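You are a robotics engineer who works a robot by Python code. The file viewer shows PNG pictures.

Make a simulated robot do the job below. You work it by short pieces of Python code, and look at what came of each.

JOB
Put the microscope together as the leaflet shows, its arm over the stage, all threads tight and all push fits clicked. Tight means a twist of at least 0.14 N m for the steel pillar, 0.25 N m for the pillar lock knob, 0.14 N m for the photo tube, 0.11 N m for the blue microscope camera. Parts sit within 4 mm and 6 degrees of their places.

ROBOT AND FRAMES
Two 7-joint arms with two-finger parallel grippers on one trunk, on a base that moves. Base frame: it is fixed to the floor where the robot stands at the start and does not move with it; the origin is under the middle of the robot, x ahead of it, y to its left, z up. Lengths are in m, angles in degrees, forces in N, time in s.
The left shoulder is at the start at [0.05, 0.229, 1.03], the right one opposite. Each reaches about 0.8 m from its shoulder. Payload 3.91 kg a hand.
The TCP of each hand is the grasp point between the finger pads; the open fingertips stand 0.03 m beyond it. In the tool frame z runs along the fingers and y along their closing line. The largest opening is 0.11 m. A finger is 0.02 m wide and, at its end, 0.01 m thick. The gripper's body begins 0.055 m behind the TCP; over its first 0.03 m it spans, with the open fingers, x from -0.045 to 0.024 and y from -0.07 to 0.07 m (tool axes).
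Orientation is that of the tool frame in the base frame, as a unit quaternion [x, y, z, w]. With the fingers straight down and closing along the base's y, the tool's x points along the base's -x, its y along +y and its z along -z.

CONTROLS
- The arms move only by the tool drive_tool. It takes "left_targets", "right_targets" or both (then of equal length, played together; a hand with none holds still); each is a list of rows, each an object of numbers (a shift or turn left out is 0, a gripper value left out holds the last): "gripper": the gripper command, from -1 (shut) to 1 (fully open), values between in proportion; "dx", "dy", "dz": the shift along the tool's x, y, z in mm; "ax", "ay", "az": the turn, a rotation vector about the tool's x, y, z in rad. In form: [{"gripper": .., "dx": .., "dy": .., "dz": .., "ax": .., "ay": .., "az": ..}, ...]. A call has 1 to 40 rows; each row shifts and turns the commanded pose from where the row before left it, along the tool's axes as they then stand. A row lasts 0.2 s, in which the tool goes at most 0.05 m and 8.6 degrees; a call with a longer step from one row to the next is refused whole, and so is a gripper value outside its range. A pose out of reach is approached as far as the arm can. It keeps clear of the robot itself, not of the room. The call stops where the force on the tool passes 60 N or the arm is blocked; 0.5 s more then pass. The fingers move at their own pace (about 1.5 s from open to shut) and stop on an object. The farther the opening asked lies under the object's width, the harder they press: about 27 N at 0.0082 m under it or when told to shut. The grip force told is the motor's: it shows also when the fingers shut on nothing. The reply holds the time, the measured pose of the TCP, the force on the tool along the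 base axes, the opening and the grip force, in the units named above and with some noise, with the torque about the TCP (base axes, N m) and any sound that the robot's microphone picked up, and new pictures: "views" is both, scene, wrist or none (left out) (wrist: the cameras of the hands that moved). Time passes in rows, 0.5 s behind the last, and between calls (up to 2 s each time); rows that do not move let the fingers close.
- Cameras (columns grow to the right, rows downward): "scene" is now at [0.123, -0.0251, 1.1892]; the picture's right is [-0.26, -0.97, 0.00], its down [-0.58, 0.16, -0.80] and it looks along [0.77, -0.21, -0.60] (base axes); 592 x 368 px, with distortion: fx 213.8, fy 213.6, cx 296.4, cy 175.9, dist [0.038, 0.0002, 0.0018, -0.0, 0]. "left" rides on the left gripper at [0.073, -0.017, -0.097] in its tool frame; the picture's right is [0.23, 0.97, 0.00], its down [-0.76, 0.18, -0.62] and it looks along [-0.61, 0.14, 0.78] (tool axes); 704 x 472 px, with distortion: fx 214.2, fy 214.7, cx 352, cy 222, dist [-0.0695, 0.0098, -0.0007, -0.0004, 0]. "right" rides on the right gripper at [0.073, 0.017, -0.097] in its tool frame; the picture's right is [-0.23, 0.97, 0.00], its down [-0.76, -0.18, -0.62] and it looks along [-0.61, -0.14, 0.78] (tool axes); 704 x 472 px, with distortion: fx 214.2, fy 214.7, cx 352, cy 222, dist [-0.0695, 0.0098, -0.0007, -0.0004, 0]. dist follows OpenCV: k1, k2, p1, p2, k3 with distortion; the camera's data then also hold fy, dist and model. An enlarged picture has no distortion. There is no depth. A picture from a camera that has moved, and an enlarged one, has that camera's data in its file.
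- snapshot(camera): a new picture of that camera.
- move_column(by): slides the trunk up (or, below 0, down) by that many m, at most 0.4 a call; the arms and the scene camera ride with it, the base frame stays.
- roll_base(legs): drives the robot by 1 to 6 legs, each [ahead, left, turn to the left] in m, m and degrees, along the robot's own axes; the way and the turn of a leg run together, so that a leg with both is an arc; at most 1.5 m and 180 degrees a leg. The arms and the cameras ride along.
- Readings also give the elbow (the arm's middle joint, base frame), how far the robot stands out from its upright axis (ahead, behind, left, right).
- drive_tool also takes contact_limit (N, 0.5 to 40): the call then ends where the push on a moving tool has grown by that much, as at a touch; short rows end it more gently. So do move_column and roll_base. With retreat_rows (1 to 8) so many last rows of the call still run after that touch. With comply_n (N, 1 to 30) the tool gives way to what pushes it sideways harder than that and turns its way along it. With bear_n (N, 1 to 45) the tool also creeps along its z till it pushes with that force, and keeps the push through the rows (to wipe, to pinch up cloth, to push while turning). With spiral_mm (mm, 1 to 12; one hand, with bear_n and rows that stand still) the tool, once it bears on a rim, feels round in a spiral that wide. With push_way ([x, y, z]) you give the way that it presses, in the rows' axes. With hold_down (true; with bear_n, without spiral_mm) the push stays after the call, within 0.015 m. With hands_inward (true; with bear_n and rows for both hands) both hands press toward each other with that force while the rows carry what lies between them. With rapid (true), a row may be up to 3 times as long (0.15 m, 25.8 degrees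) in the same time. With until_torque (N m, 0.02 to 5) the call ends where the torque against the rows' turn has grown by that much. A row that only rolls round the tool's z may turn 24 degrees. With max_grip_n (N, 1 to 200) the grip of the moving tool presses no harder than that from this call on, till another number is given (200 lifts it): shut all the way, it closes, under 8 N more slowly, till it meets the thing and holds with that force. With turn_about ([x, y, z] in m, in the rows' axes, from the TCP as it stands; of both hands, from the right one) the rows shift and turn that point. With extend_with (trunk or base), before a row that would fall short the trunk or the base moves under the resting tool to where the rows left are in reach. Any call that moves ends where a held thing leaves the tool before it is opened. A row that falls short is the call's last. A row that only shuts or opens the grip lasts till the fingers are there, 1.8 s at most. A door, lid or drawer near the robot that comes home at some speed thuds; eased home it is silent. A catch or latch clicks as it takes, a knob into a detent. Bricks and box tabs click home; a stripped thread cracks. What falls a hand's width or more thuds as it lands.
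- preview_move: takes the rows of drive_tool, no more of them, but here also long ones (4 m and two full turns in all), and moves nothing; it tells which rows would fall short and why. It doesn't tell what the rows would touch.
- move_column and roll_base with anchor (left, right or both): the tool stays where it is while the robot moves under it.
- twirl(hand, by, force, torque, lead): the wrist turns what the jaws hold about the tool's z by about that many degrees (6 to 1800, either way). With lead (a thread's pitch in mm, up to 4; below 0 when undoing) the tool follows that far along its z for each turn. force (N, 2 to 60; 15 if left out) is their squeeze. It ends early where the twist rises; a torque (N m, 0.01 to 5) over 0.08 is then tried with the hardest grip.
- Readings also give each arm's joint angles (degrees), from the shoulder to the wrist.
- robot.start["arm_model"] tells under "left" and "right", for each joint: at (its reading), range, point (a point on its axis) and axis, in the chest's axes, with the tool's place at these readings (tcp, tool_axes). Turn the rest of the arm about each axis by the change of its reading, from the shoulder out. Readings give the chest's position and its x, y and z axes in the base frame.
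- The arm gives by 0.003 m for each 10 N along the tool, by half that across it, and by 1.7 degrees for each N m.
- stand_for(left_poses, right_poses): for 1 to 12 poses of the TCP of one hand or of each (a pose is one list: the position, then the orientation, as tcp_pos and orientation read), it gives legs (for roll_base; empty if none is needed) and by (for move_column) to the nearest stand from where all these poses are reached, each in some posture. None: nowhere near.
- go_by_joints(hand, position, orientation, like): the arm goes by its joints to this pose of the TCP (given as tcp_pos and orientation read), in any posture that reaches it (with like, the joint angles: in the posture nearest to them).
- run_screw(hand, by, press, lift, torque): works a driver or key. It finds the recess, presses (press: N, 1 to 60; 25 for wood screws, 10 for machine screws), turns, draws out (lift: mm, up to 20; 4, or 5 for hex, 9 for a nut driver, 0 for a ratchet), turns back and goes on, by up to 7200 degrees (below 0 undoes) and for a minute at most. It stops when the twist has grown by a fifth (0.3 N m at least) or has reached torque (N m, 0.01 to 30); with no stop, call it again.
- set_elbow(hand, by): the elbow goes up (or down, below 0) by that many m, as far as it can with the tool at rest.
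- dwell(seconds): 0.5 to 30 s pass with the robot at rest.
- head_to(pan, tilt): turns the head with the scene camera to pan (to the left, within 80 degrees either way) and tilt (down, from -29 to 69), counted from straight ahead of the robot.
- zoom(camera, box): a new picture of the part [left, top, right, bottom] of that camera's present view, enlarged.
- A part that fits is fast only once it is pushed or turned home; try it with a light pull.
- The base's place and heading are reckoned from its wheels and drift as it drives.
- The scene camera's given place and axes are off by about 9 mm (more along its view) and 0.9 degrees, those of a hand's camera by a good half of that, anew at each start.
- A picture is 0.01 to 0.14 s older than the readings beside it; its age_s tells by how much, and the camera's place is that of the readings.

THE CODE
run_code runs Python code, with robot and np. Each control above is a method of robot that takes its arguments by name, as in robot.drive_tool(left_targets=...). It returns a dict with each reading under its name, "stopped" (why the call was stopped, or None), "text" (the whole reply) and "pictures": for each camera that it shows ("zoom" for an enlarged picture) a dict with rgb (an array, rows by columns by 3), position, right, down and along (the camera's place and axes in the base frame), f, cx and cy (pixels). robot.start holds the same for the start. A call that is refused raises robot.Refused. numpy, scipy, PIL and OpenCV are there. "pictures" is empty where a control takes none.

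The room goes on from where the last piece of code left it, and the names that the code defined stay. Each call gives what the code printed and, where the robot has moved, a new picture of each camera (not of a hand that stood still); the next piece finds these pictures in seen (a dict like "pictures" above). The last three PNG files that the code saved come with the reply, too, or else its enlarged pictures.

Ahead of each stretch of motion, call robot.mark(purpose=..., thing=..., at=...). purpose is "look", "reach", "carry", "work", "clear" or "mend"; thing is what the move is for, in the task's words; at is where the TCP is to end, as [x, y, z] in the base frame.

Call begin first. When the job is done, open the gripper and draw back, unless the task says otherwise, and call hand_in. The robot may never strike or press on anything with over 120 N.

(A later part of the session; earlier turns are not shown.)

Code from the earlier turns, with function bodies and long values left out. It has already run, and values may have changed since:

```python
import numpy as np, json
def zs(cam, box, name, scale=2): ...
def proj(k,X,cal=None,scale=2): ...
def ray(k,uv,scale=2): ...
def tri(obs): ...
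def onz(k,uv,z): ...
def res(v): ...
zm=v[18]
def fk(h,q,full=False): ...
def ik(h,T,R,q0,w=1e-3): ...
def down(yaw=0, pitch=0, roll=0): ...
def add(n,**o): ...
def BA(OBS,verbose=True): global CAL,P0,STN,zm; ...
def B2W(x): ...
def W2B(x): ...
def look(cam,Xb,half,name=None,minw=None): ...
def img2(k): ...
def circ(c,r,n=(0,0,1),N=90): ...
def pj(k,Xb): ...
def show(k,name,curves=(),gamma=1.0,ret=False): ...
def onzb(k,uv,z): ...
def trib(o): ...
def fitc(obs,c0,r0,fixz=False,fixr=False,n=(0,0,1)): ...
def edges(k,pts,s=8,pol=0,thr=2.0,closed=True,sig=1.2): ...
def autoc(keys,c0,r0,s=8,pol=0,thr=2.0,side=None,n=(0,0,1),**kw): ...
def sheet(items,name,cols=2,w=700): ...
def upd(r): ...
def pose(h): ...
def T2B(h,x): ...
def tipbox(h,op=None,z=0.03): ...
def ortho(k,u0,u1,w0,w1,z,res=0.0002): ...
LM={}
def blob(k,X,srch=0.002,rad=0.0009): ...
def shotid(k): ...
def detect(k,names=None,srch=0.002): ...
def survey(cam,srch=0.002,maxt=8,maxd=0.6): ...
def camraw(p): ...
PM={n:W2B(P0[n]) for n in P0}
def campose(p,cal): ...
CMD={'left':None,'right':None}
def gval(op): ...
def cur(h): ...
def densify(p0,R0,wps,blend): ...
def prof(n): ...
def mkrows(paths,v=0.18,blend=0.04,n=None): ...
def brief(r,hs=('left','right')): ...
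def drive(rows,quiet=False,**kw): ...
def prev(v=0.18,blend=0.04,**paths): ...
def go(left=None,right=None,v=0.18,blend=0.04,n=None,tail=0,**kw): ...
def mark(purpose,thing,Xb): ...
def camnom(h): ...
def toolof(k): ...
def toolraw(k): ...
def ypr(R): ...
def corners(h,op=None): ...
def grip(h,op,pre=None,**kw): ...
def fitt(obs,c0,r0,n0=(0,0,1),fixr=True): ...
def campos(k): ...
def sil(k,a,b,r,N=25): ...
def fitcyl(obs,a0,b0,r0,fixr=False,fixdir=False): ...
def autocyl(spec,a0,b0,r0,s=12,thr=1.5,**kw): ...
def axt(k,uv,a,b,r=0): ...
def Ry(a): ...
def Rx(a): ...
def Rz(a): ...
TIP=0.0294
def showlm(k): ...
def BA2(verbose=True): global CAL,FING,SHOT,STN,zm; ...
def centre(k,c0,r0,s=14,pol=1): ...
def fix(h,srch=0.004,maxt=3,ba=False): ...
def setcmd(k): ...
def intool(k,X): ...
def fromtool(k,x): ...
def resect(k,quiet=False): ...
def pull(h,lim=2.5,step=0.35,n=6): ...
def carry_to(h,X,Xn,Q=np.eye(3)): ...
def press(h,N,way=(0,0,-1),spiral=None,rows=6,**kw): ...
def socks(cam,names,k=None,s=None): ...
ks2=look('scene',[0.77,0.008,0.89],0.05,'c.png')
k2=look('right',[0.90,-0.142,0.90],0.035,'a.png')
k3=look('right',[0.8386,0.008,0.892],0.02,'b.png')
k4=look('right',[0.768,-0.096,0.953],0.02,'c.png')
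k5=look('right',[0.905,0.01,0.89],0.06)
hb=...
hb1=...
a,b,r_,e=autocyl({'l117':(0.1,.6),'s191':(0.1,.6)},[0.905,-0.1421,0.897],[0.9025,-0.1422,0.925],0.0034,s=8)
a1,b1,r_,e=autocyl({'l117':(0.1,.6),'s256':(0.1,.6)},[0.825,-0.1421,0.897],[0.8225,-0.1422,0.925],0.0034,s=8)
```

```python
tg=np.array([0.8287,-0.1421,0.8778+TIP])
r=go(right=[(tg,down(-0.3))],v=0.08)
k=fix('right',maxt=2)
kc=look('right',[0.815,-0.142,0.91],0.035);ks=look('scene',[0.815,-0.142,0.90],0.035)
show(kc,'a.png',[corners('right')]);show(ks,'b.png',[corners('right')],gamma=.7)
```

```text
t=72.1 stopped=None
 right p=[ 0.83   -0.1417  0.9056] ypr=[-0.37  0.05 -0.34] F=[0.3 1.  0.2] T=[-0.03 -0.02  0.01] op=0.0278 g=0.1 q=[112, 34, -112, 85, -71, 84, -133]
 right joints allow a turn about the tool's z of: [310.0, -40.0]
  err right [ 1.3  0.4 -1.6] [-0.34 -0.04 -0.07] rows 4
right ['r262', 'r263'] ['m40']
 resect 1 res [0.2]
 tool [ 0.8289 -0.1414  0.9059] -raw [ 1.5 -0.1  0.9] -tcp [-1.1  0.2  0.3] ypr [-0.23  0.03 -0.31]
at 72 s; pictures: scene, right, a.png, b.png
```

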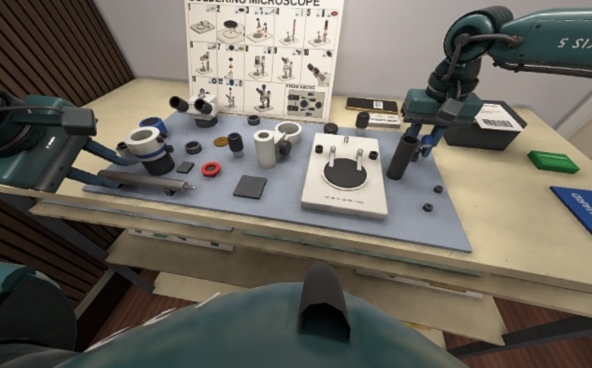

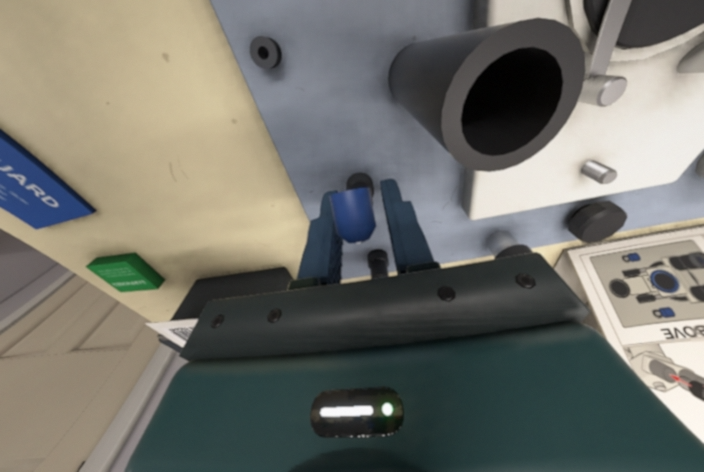

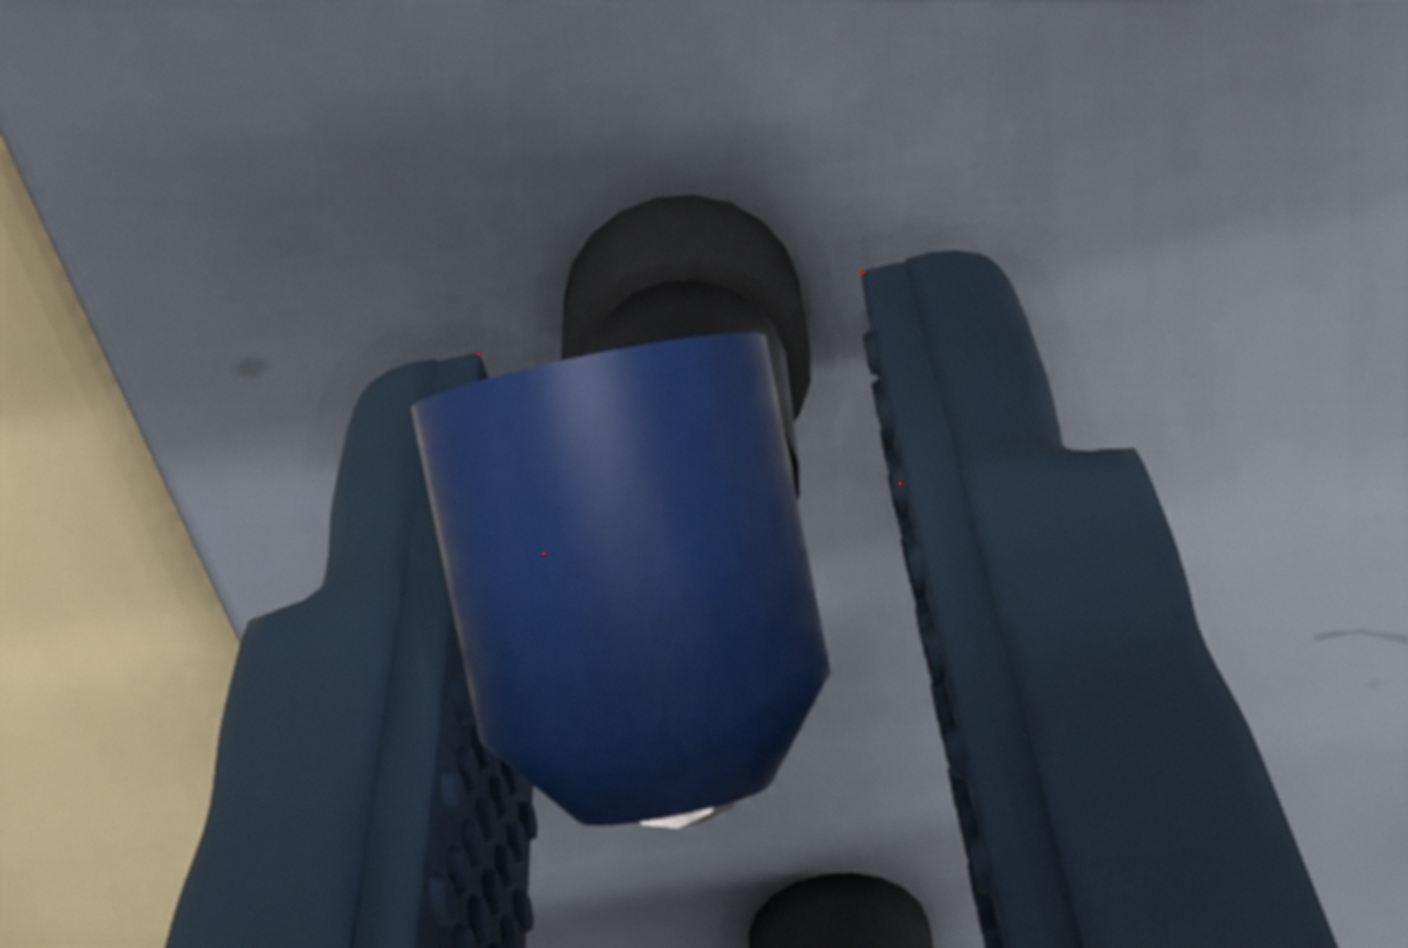

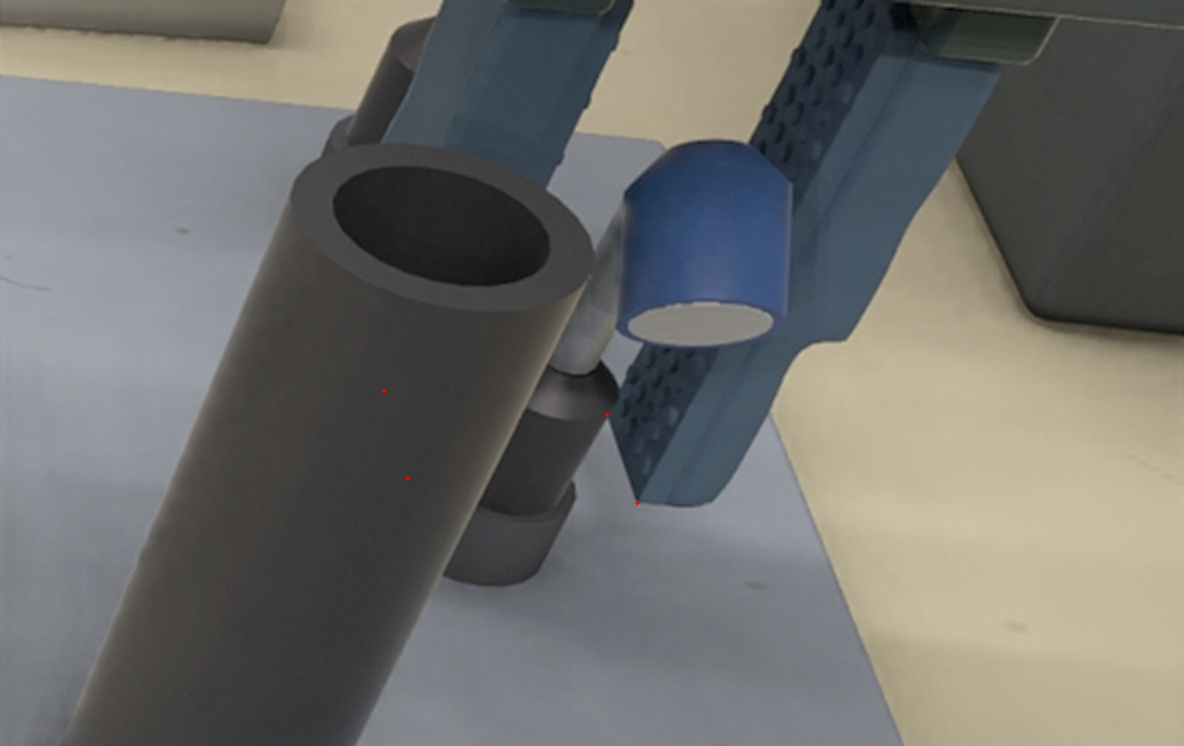

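```python
p,R=cur('right')
r=grip('right',0.0,pre=(np.array([p[0],-0.1421,p[2]+0.0008]),R))
k=fix('right',maxt=2);kc=look('right',[0.815,-0.142,0.91],0.035,'a.png');KH=kc
LA=np.array([-np.sin(np.radians(4.3)),0,np.cos(np.radians(4.3))])
footT=intool(k,[0.8272,-0.142,0.8744]);footT[1]=0;axT=toolof(k)[1].T@LA;axT[1]=0;print(footT,axT)
S=PM['lampsockL'];p,R=cur('right')
Rl=down(-0.3)@Ry(np.degrees(np.arctan2(axT[0],-axT[2])));print(Rl@axT,ypr(Rl))
pe=S+[0,0,0.012+0.004]-Rl@footT
mark('carry','lamp',pe-[0,0,0.016])
r=go(right=[(p+LA*0.016,R)],v=0.05)
r=go(right=[([p[0]+0.001,p[1],0.955],None),([0.845,-0.11,0.985],None),([0.84,0.0,0.985],Rl),([pe[0],pe[1],0.98],None),(pe,None)],v=0.15,blend=0.025)
k=fix('right',maxt=2);socks('right',['lampsockR']);resect(k);setcmd(k)
foot=fromtool(k,footT);ax=toolof(k)[1]@axT;print(foot-S,ax)
kc=look('right',foot+[-0.012,0,0.03],0.035);ks=look('scene',foot+[-0.01,0,0.012],0.035)
cv=[circ(foot,0.008,ax),circ(foot-ax*0.012,0.004,ax),circ(S,0.0043)]
show(kc,'b.png',cv);show(ks,'c.png',cv,gamma=.7)
```

```text
t=72.8 stopped=None
 right p=[ 0.8301 -0.1419  0.9056] ypr=[-0.26 -0.    0.  ] F=[0.6 1.4 0.4] T=[ 0.06 -0.04 -0.02] op=0.0149 g=27.2 q=[112, 35, -112, 85, -71, 84, -133]
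 right joints allow a turn about the tool's z of: [310.0, -40.0]
right ['r266', 'r267'] ['m40']
 resect 1 res [0.]
 tool [ 0.829  -0.1422  0.9073] -raw [ 0.2 -0.1  0.1] -tcp [-1.1 -0.3  1.7] ypr [-0.37  0.02 -0.08]
[0.0018 0.     0.0329] [ 0.0747  0.     -0.9972]
[-0.  0.  1.] [-0.3  -4.28 -0.  ]
t=73.7 stopped=None
 right p=[ 0.8261 -0.1425  0.9225] ypr=[-0.26  0.01 -0.11] F=[0.  0.7 0. ] T=[-0.01  0.02  0.02] op=0.0148 g=27.3 q=[114, 35, -111, 85, -70, 86, -133]
 right joints allow a turn about the tool's z of: [320.0, -40.0]
  err right [-1.7 -0.3 -0.7] [-0.04  0.    0.12] rows 2
t=76.7 stopped=None
 right p=[0.8026 0.0645 0.9426] ypr=[-0.25 -4.29  0.13] F=[ 0.2  0.1 -1. ] T=[-0.01 -0.02 -0.01] op=0.0148 g=26.4 q=[112, 4, -105, 67, -61, 89, -120]
 right joints allow a turn about the tool's z of: [310.0, -50.0]
  err right [ 4.  -1.5  0.1] [0.13 0.01 0.04] rows 13
right ['r269', 'r270'] ['m0', 'm3', 'n5', 'm1', 'm15']
 resect 5 res [0.3 0.4 0.2 0.1 0.2]
 tool [0.8022 0.0643 0.9422] -raw [ 0.9 -1.4 -0. ] -tcp [-0.4 -0.2 -0.4] ypr [-0.3  -4.37  0.19]
  lampsockR r271 [-1.4  1.7]
 resect 6 res [0.3 0.3 0.3 0.1 0.4 0.4]
 tool [0.8021 0.0644 0.9422] -raw [ 0.8 -1.3 -0.1] -tcp [-0.4 -0.1 -0.4] ypr [-0.31 -4.36  0.18]
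[ 0.0035 -0.0015  0.0157] [ 0.0014 -0.0032  1.    ]
at 77 s; pictures: scene, right, a.png, b.png, c.png
```

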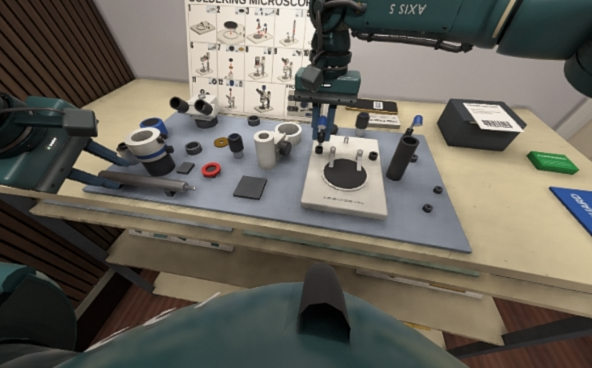

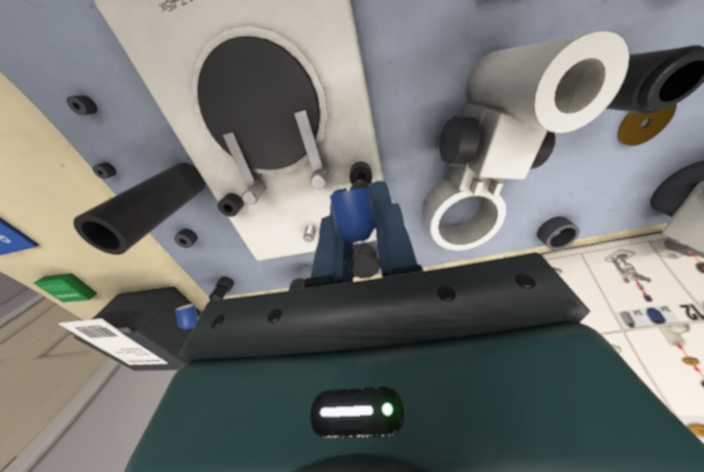

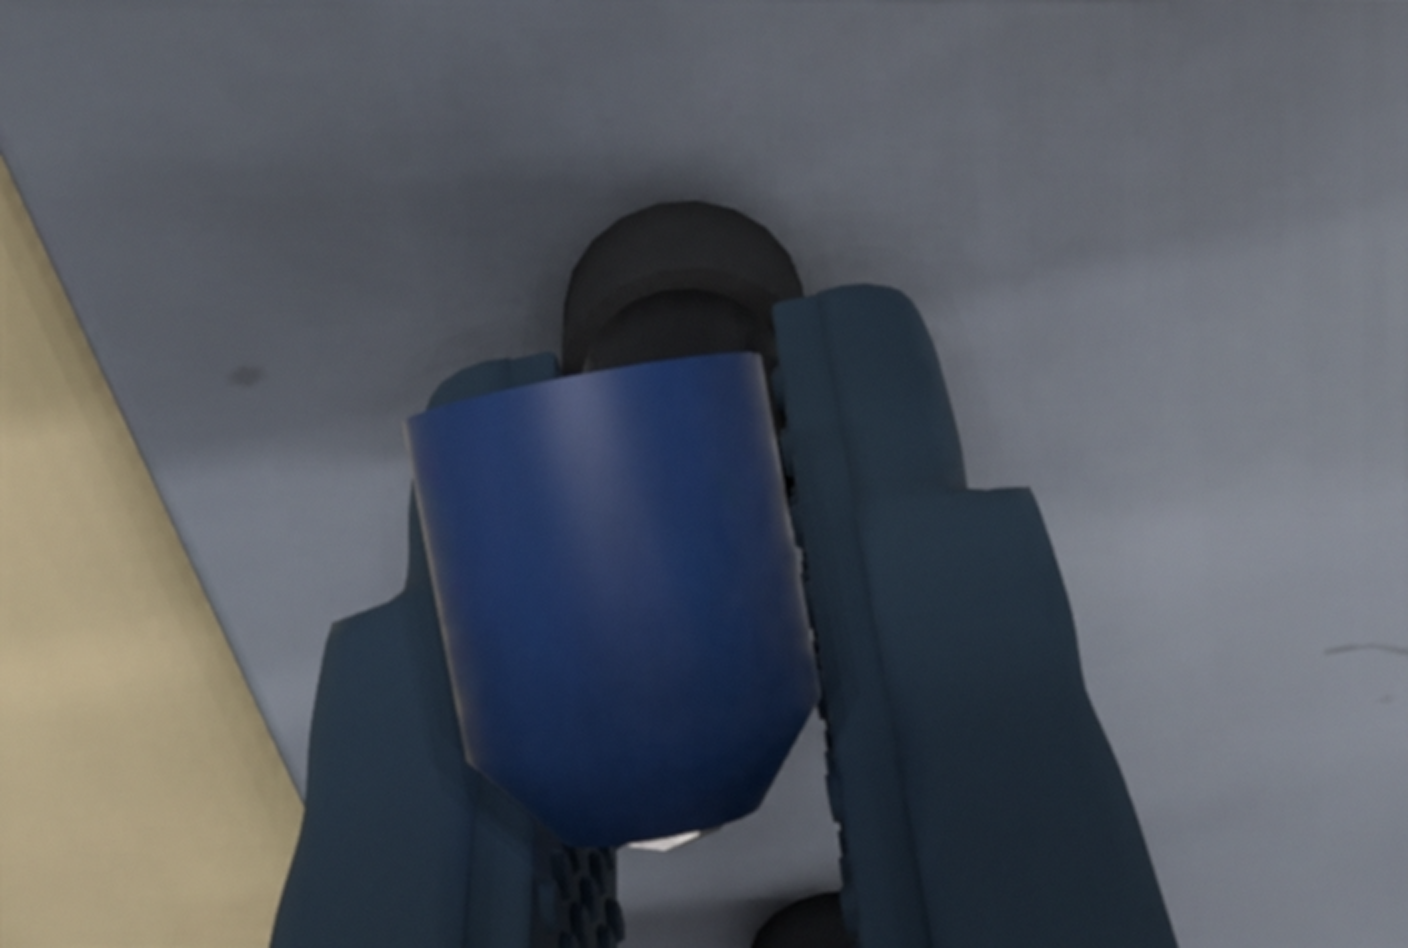

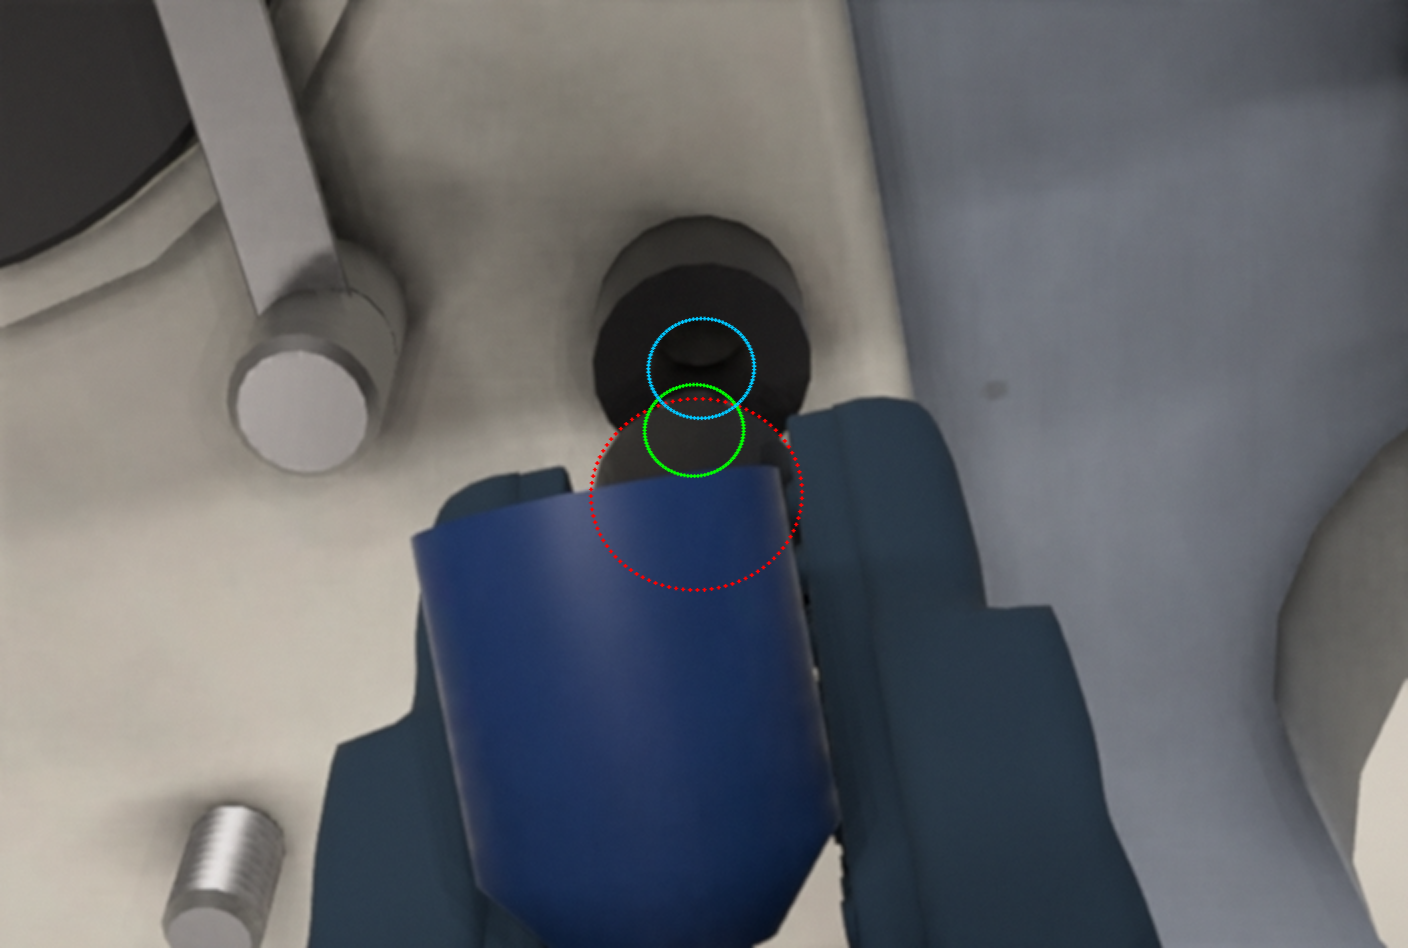

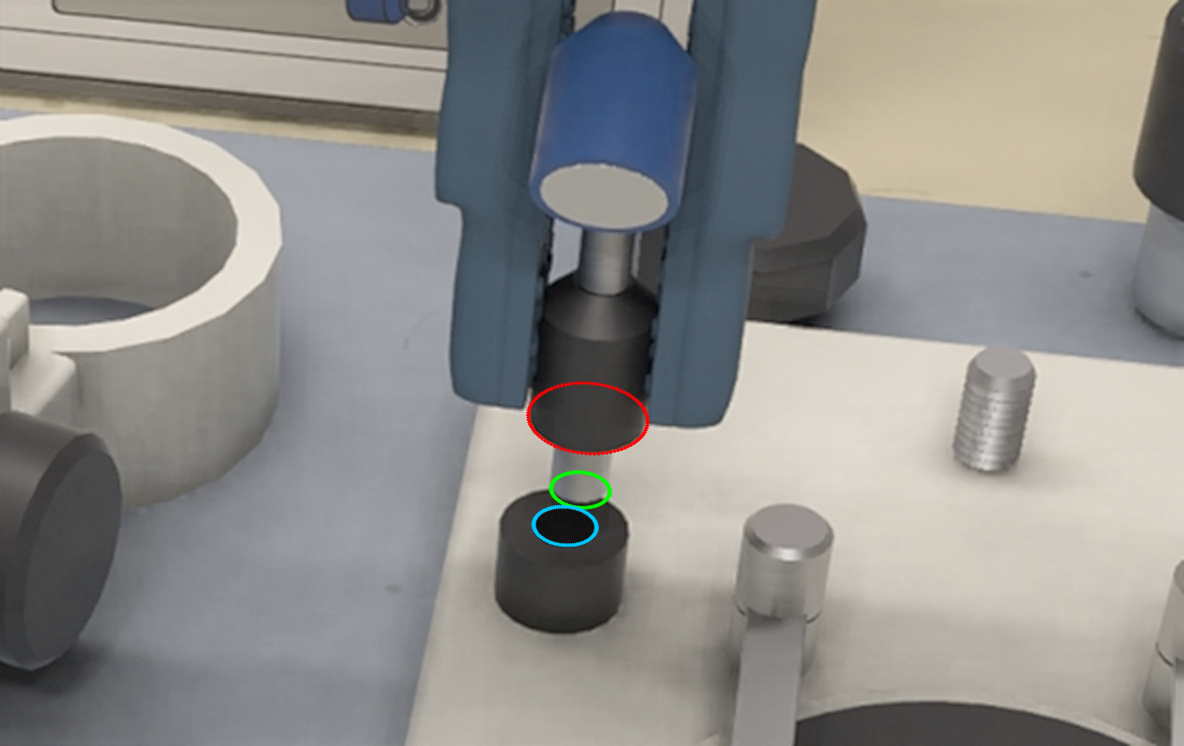

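```python
def clipmark(cam,names=('clipLtop','clipRtop')):
    pass
pinT=footT-axT*0.0103
pin=fromtool(k,pinT)
r=go(right=[carry_to('right',pin,S+[0,0,0.002])],n=2)
k=fix('right',maxt=1);socks('right',['lampsockR']);resect(k);setcmd(k)
pin=fromtool(k,pinT);print((pin-S)*1000);ax=toolof(k)[1]@axT
ks=look('scene',S+[0,0,0.005],0.015)
show(ks,'c.png',[circ(pin+ax*0.0103,0.008,ax),circ(pin,0.004,ax),circ(S,0.0043)],gamma=.6)
```

```text
t=77.4 stopped=None
 right p=[0.7995 0.066  0.9393] ypr=[-0.25 -4.31  0.24] F=[0.5 0.3 0. ] T=[0.03 0.01 0.  ] op=0.0148 g=27.0 q=[112, 4, -105, 68, -61, 88, -119]
 right joints allow a turn about the tool's z of: [310.0, -50.0]
  err right [0.9 0.2 0.5] [ 0.06 -0.06  0.06] rows 2
right ['r274'] ['m0', 'm3', 'n5']
 resect 3 res [0.3 0.2 0.5]
 tool [0.7991 0.0661 0.9393] -raw [-0.1  0.6  0.6] -tcp [-0.4  0.2  0. ] ypr [-0.19 -4.3   0.2 ]
  lampsockR r275 [13.5  0.8]
 resect 4 res [0.5 0.2 0.6 0.2]
 tool [0.7987 0.0658 0.9397] -raw [-0.4  0.2  0.9] -tcp [-0.8 -0.2  0.4] ypr [-0.2  -4.3   0.19]
[ 0.1417 -0.0439  2.9082]
at 77 s; pictures: scene, right, c.png
```

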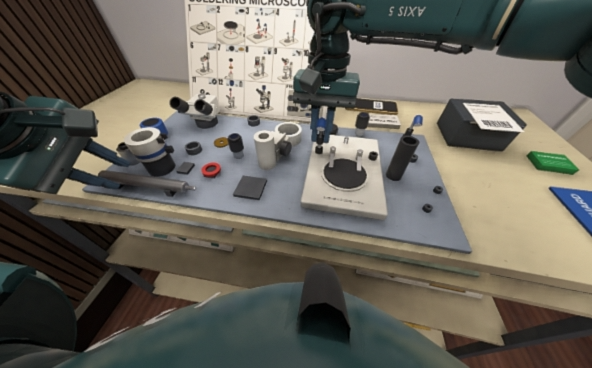

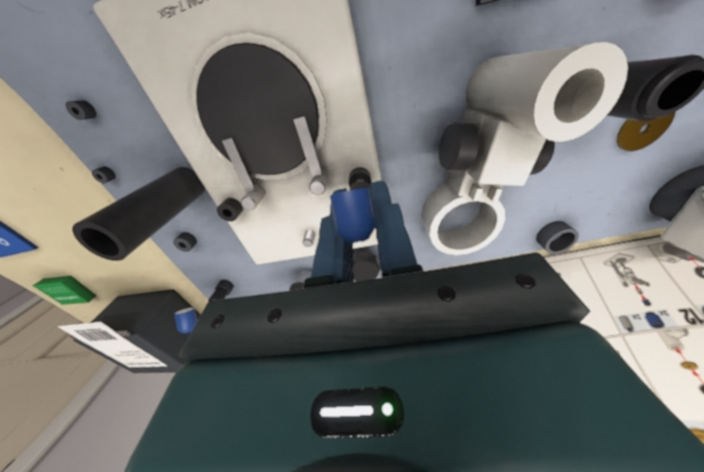

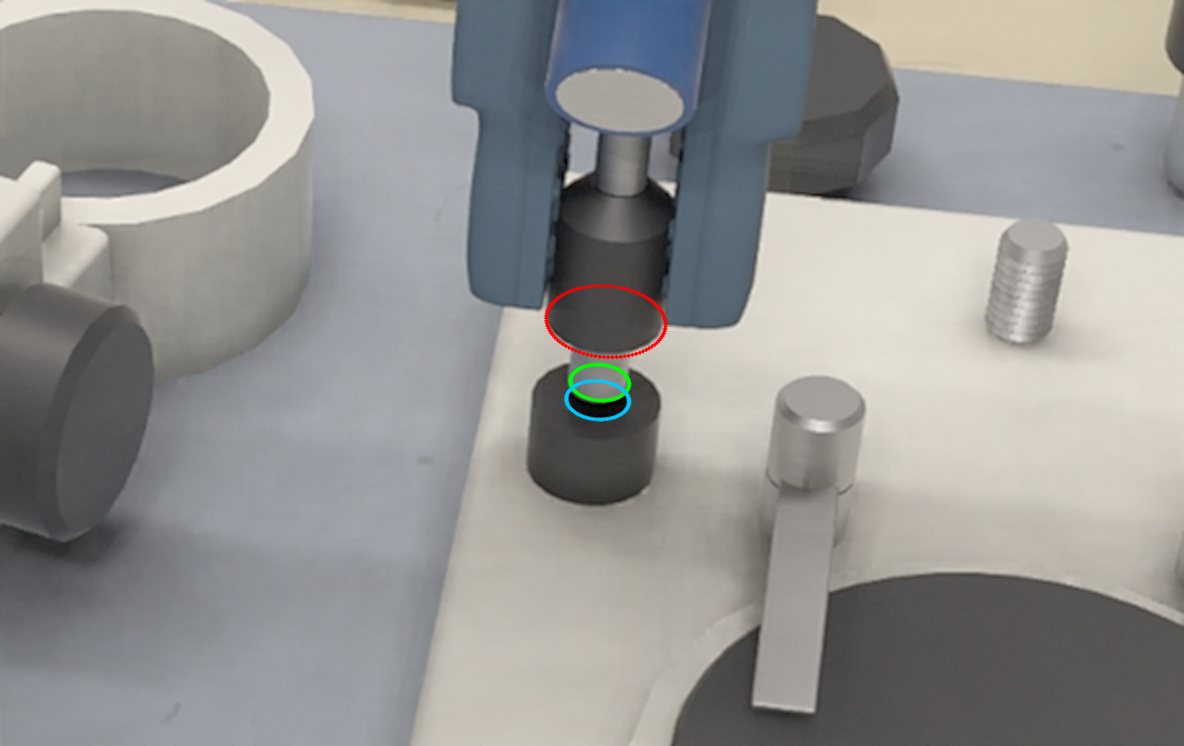

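```python
def lower(h,dist,way=(0,0,-1),lim=3,step=0.0015,d=(0,0,0)):
    p,R=cur(h);w=np.array(way,float);w/=np.linalg.norm(w);n=int(np.ceil(dist/step))
    a=R.T@w*dist/n*1000;b=R.T@np.array(d,float)*1000
    rows=[dict(dx=float(a[0]+(b[0] if i==0 else 0)),dy=float(a[1]+(b[1] if i==0 else 0)),dz=float(a[2]+(b[2] if i==0 else 0))) for i in range(n)]
    r=drive({h:rows},contact_limit=lim);print('  went mm',round(float((pose(h)[0]-p)@w)*1000,1));return r
mark('work','lamp',cur('right')[0]-[0,0,0.013])
r=lower('right',0.007)
if not r['stopped']: r=press('right',12,spiral=1)
k=fix('right',maxt=1);socks('right',['lampsockR']);resect(k);setcmd(k)
pin=fromtool(k,pinT);print((pin-S)*1000);ax=toolof(k)[1]@axT
ks=look('scene',S+[0,0,0.015],0.015)
show(ks,'c.png',[circ(pin+ax*0.0103,0.008,ax)],gamma=.6)
```

```text
t=78.7 stopped=None
 right p=[0.8003 0.0667 0.9323] ypr=[-0.38 -4.26 -0.1 ] F=[ 0.1 -2.   0.8] T=[-0.12 -0.    0.01] op=0.0148 g=27.0 q=[111, 4, -105, 68, -62, 88, -119]
 right joints allow a turn about the tool's z of: [310.0, -50.0]
  went mm 7.4
t=80.7 stopped=stopped in row 6 (right hand): it sank and bears again, or is held from two sides; the commanded pose is now the measured one
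 right p=[0.7986 0.0658 0.9271] ypr=[-0.38 -4.26 -0.1 ] F=[-2.3 -1.7  0.2] T=[-0.    0.09 -0.01] op=0.0148 g=26.8 q=[110, 4, -106, 68, -62, 87, -119]
 left_mean force: [-0.09, -0.12, 0.05] | right_mean force: [-0.37, -2.74, 3.96] | right joints allow a turn about the tool's z of: [310.0, -50.0] | the right tool went since the first touch: [0.0, -0.0005, -0.0008] | heard: snap | stopped in row 6 (right hand): it sank and bears again, or is held from two sides; the commanded pose is now the measured one
right ['r277'] ['m0', 'n5']
 resect 2 res [0.3 0.3]
 tool [0.7986 0.0662 0.9267] -raw [0.6 0.2 0.7] -tcp [ 0.   0.3 -0.4] ypr [-0.46 -4.37 -0.01]
  lampsockR r278 [-0.4  1.1]
 resect 3 res [0.3 0.3 0.1]
 tool [0.7986 0.0662 0.9267] -raw [0.5 0.2 0.7] -tcp [ 0.   0.3 -0.4] ypr [-0.47 -4.37 -0.01]
[  0.003    0.2155 -10.0845]
at 81 s; pictures: scene, right, c.png
```

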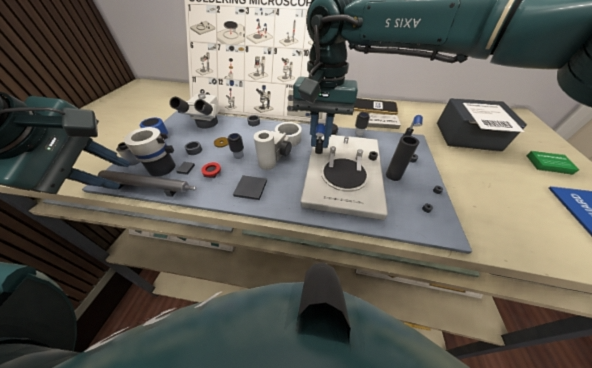

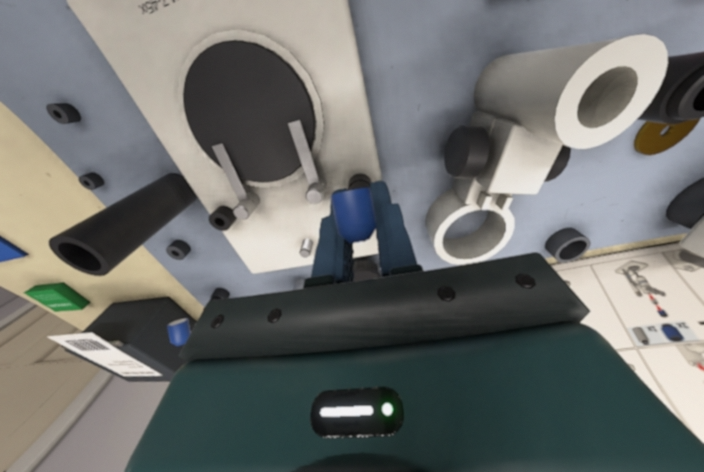

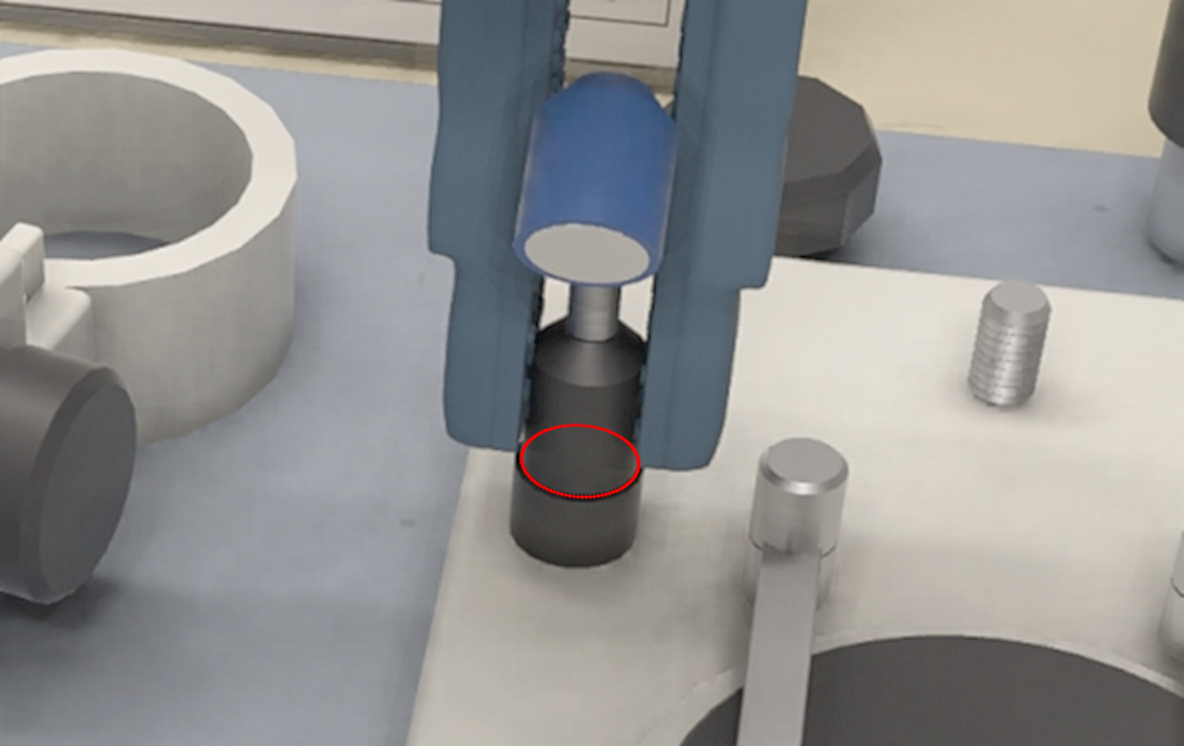

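```python
mark('clear','lamp',cur('right')[0]+[0,0,0.07])
p,R=cur('right')
r=drive({'right':[dict(gripper=gval(0.023))]},quiet=True);CMD['right']=(p,R)
tg=np.array([0.9087,-0.1421,0.8778+TIP])
mark('reach','lamp',tg)
r=go(right=[(p-R[:,2]*0.025,R,None),(p+[0.025,0,0.075],R,0.028),([0.885,-0.09,1.01],down(-0.3)),([tg[0],tg[1],0.995],None),([tg[0],tg[1],0.925],None)],v=0.16,blend=0.025)
k=fix('right',maxt=2)
kc=look('right',[0.895,-0.142,0.91],0.035);ks=look('scene',[0.79,0.03,0.92],0.05,'b.png')
ft=np.array([0.9072,-0.1422,0.8744])
show(kc,'a.png',[corners('right'),circ(ft,0.008,LA),circ([0.9078,-0.1423,zm],0.00985)])
```

```text
t=84.7 stopped=None
 right p=[ 0.9106 -0.1422  0.923 ] ypr=[-0.37  0.11  0.02] F=[-0.3 -0.7 -0.6] T=[ 0.01 -0.02 -0.03] op=0.0274 g=0.0 q=[106, 22, -108, 55, -71, 90, -148]
 right joints allow a turn about the tool's z of: [330.0, -20.0]
  err right [ 1.9 -0.1 -2. ] [ 0.01 -0.11 -0.07] rows 15
right ['r280', 'r281'] ['m15', 'm40', 'm1']
 resect 3 res [0.5 0.4 0.6]
 tool [ 0.9105 -0.1417  0.9234] -raw [ 0.7 -0.7  1.2] -tcp [-0.1  0.4  0.4] ypr [-0.43 -0.05  0.12]
at 85 s; pictures: scene, right, b.png, a.png
```

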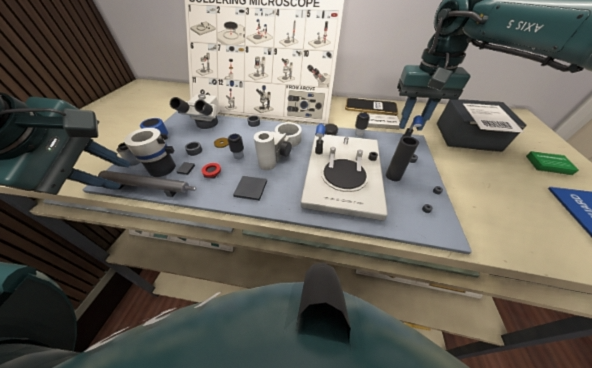

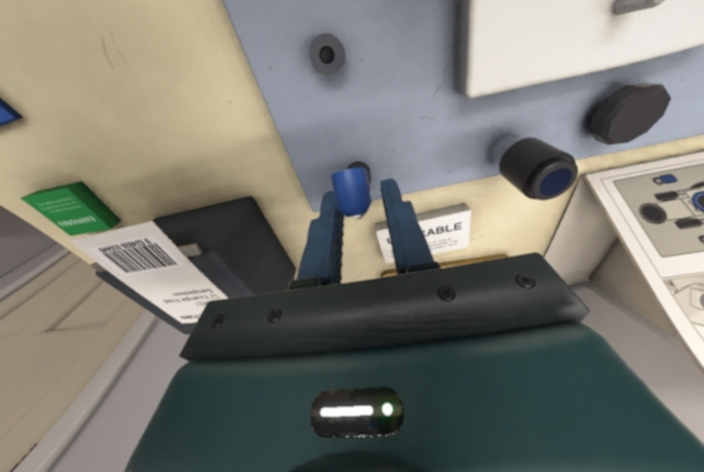

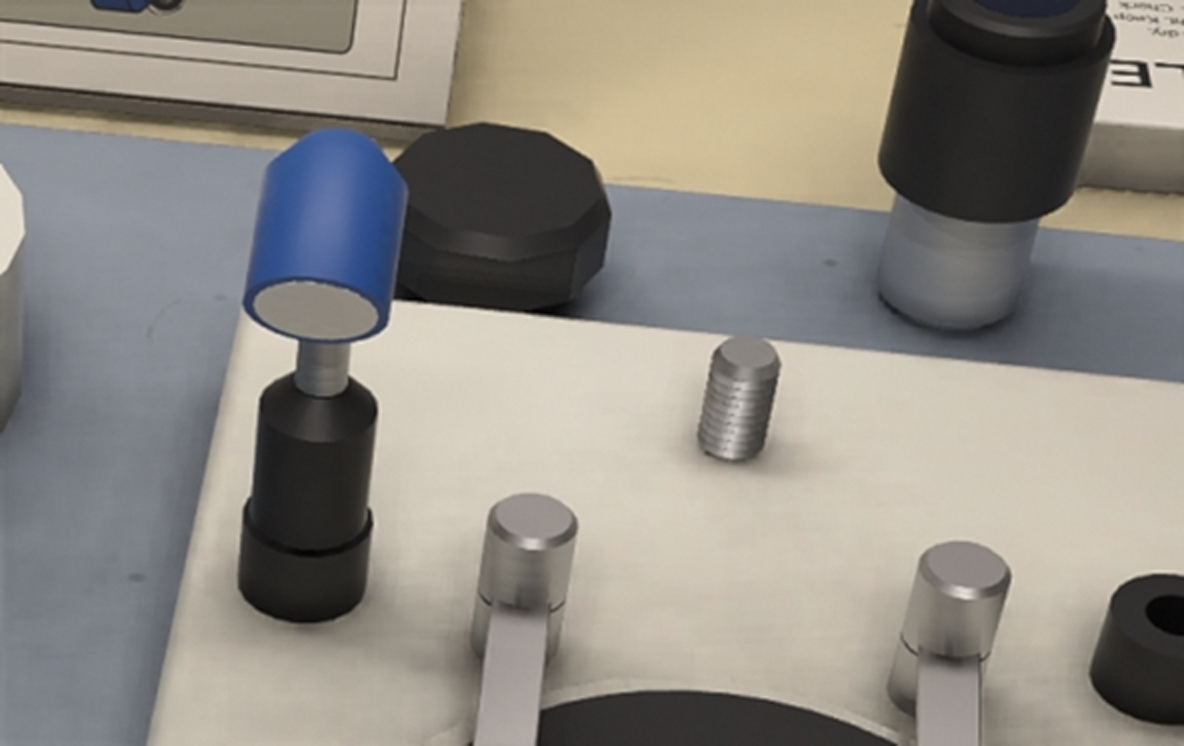

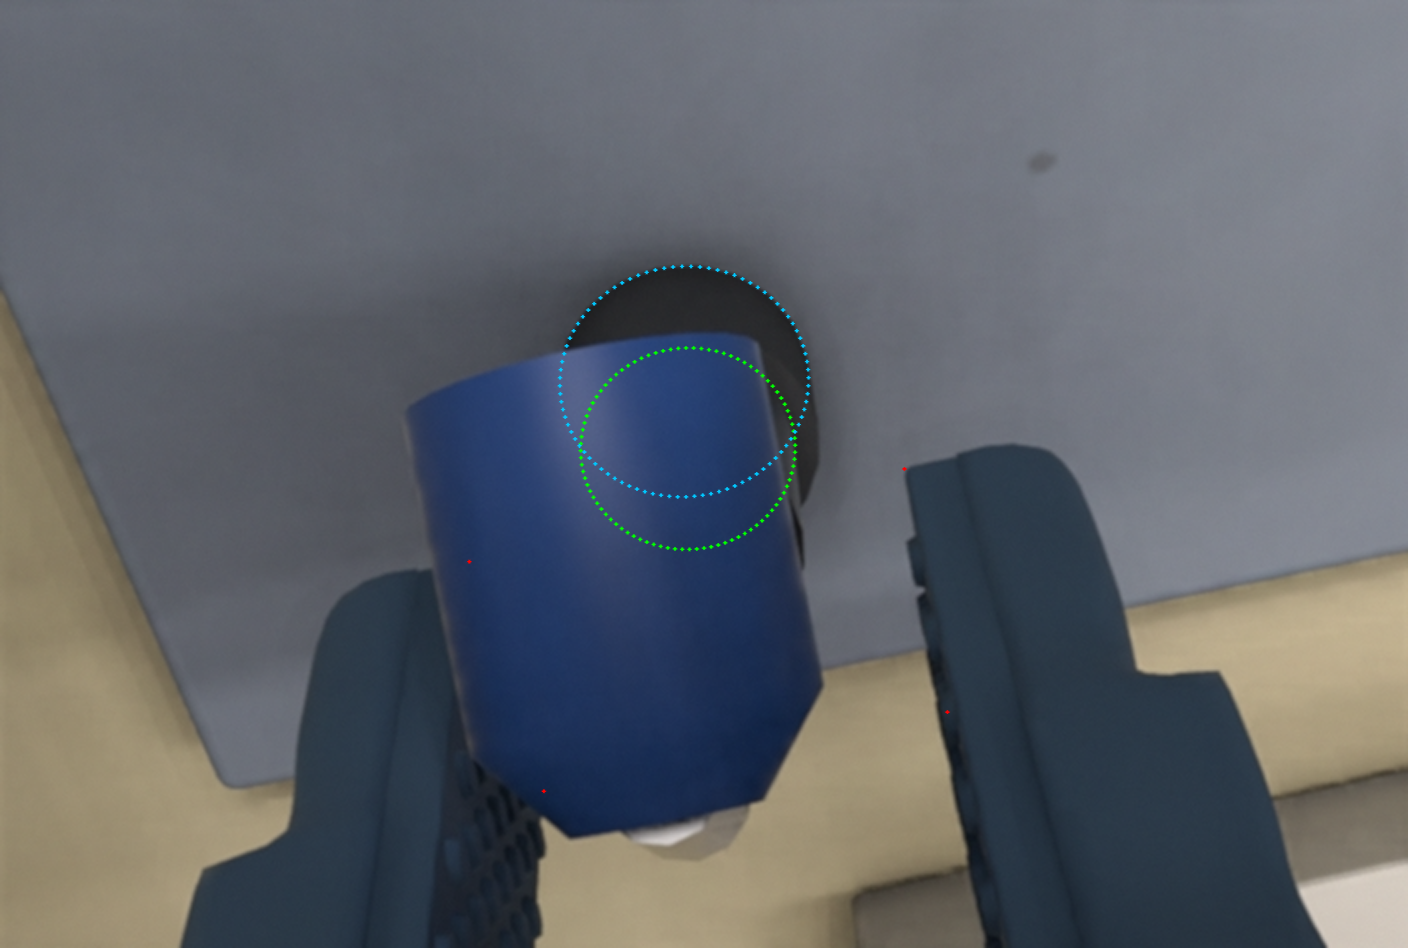

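```python
KE2=look('right',[0.912,-0.029,0.895],0.035);KKN=look('right',[0.899,0.047,0.875],0.025)
r=go(right=[(tg+[0.0003,0,0],down(-0.3))],v=0.05)
r=grip('right',0.0)
k=fix('right',maxt=2);kc=look('right',[0.895,-0.142,0.91],0.035,'a.png')
footT=intool(k,ft);print(footT);footT[1]=0;axT=toolof(k)[1].T@LA;axT[1]=0;pinT=footT-axT*0.0103
S=PM['lampsockR'];p,R=cur('right')
Rl=down(-0.3)@Ry(np.degrees(np.arctan2(axT[0],-axT[2])))
pe=S+[0,0,0.005]-Rl@pinT
mark('carry','lamp',pe-[0,0,0.015])
r=go(right=[(p+LA*0.016,R)],v=0.05)
r=go(right=[([p[0]-0.002,p[1],0.965],None),([0.84,-0.07,0.985],Rl),([pe[0],pe[1],0.975],None),(pe,None)],v=0.15,blend=0.025)
k=fix('right',maxt=3)
pin=fromtool(k,pinT);print((pin-S)*1000);ax=toolof(k)[1]@axT
kc=look('right',pin+[-0.012,0,0.03],0.035);ks=look('scene',S+[0,0,0.01],0.015)
cv=[circ(pin+ax*0.0103,0.008,ax),circ(pin,0.004,ax),circ(S,0.0043)]
show(kc,'b.png',cv);show(ks,'c.png',cv,gamma=.7)
```

```text
t=85.6 stopped=None
 right p=[ 0.9098 -0.1415  0.9073] ypr=[-0.37  0.11  0.02] F=[ 0.4 -0.6 -0.2] T=[ 0.    0.   -0.02] op=0.0274 g=0.1 q=[105, 23, -108, 57, -72, 88, -147]
 right joints allow a turn about the tool's z of: [330.0, -20.0]
  err right [0.8 0.6 0.1] [ 0.01 -0.11 -0.07] rows 2
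t=86.1 stopped=None
 right p=[ 0.91   -0.1418  0.9073] ypr=[0.1  0.23 0.03] F=[0.7 0.6 0.6] T=[-0.03  0.    0.02] op=0.0145 g=26.8 q=[105, 23, -108, 57, -72, 88, -148]
 left_mean force: [0.03, -0.12, -0.09] | right_mean force: [-0.04, -0.12, 0.14] | right joints allow a turn about the tool's z of: [330.0, -20.0]
right ['r286', 'r287'] ['m15', 'm40', 'm1']
 resect 3 res [0.6 0.7 0.3]
 tool [ 0.9082 -0.1421  0.9071] -raw [ 0.   0.1 -0.4] -tcp [-1.8 -0.3 -0.2] ypr [0.05 0.07 0.02]
[ 0.001  -0.0001  0.0327]
t=86.9 stopped=None
 right p=[ 0.9081 -0.1421  0.9245] ypr=[0.1  0.11 0.01] F=[0.3 0.5 0.2] T=[-0.01  0.01  0.02] op=0.0145 g=27.3 q=[108, 22, -110, 56, -70, 89, -148]
 right joints allow a turn about the tool's z of: [330.0, -20.0]
  err right [ 1.1 -0.   1.4] [-0.01 -0.04  0.05] rows 2
t=89.3 stopped=None
 right p=[ 0.7996 -0.051   0.941 ] ypr=[-0.49 -3.91 -0.17] F=[-0.2  0.  -0.3] T=[ 0.02  0.04 -0.01] op=0.0145 g=27.0 q=[114, 23, -107, 83, -64, 89, -123]
 right joints allow a turn about the tool's z of: [310.0, -50.0]
  err right [ 2.  -1.1 -0.4] [-0.18 -0.32 -0.18] rows 10
right ['r289', 'r290', 'r291'] ['m15', 'm41', 'm23']
 resect 3 res [0.1 1.4 0.7]
 tool [ 0.7986 -0.0503  0.9408] -raw [-0.  -0.4 -0.4] -tcp [-1.   0.7 -0.2] ypr [-0.34 -4.14 -0.08]
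[ 1.0338 -0.4256  4.4505]
at 89 s; pictures: scene, right, a.png, b.png, c.png
```

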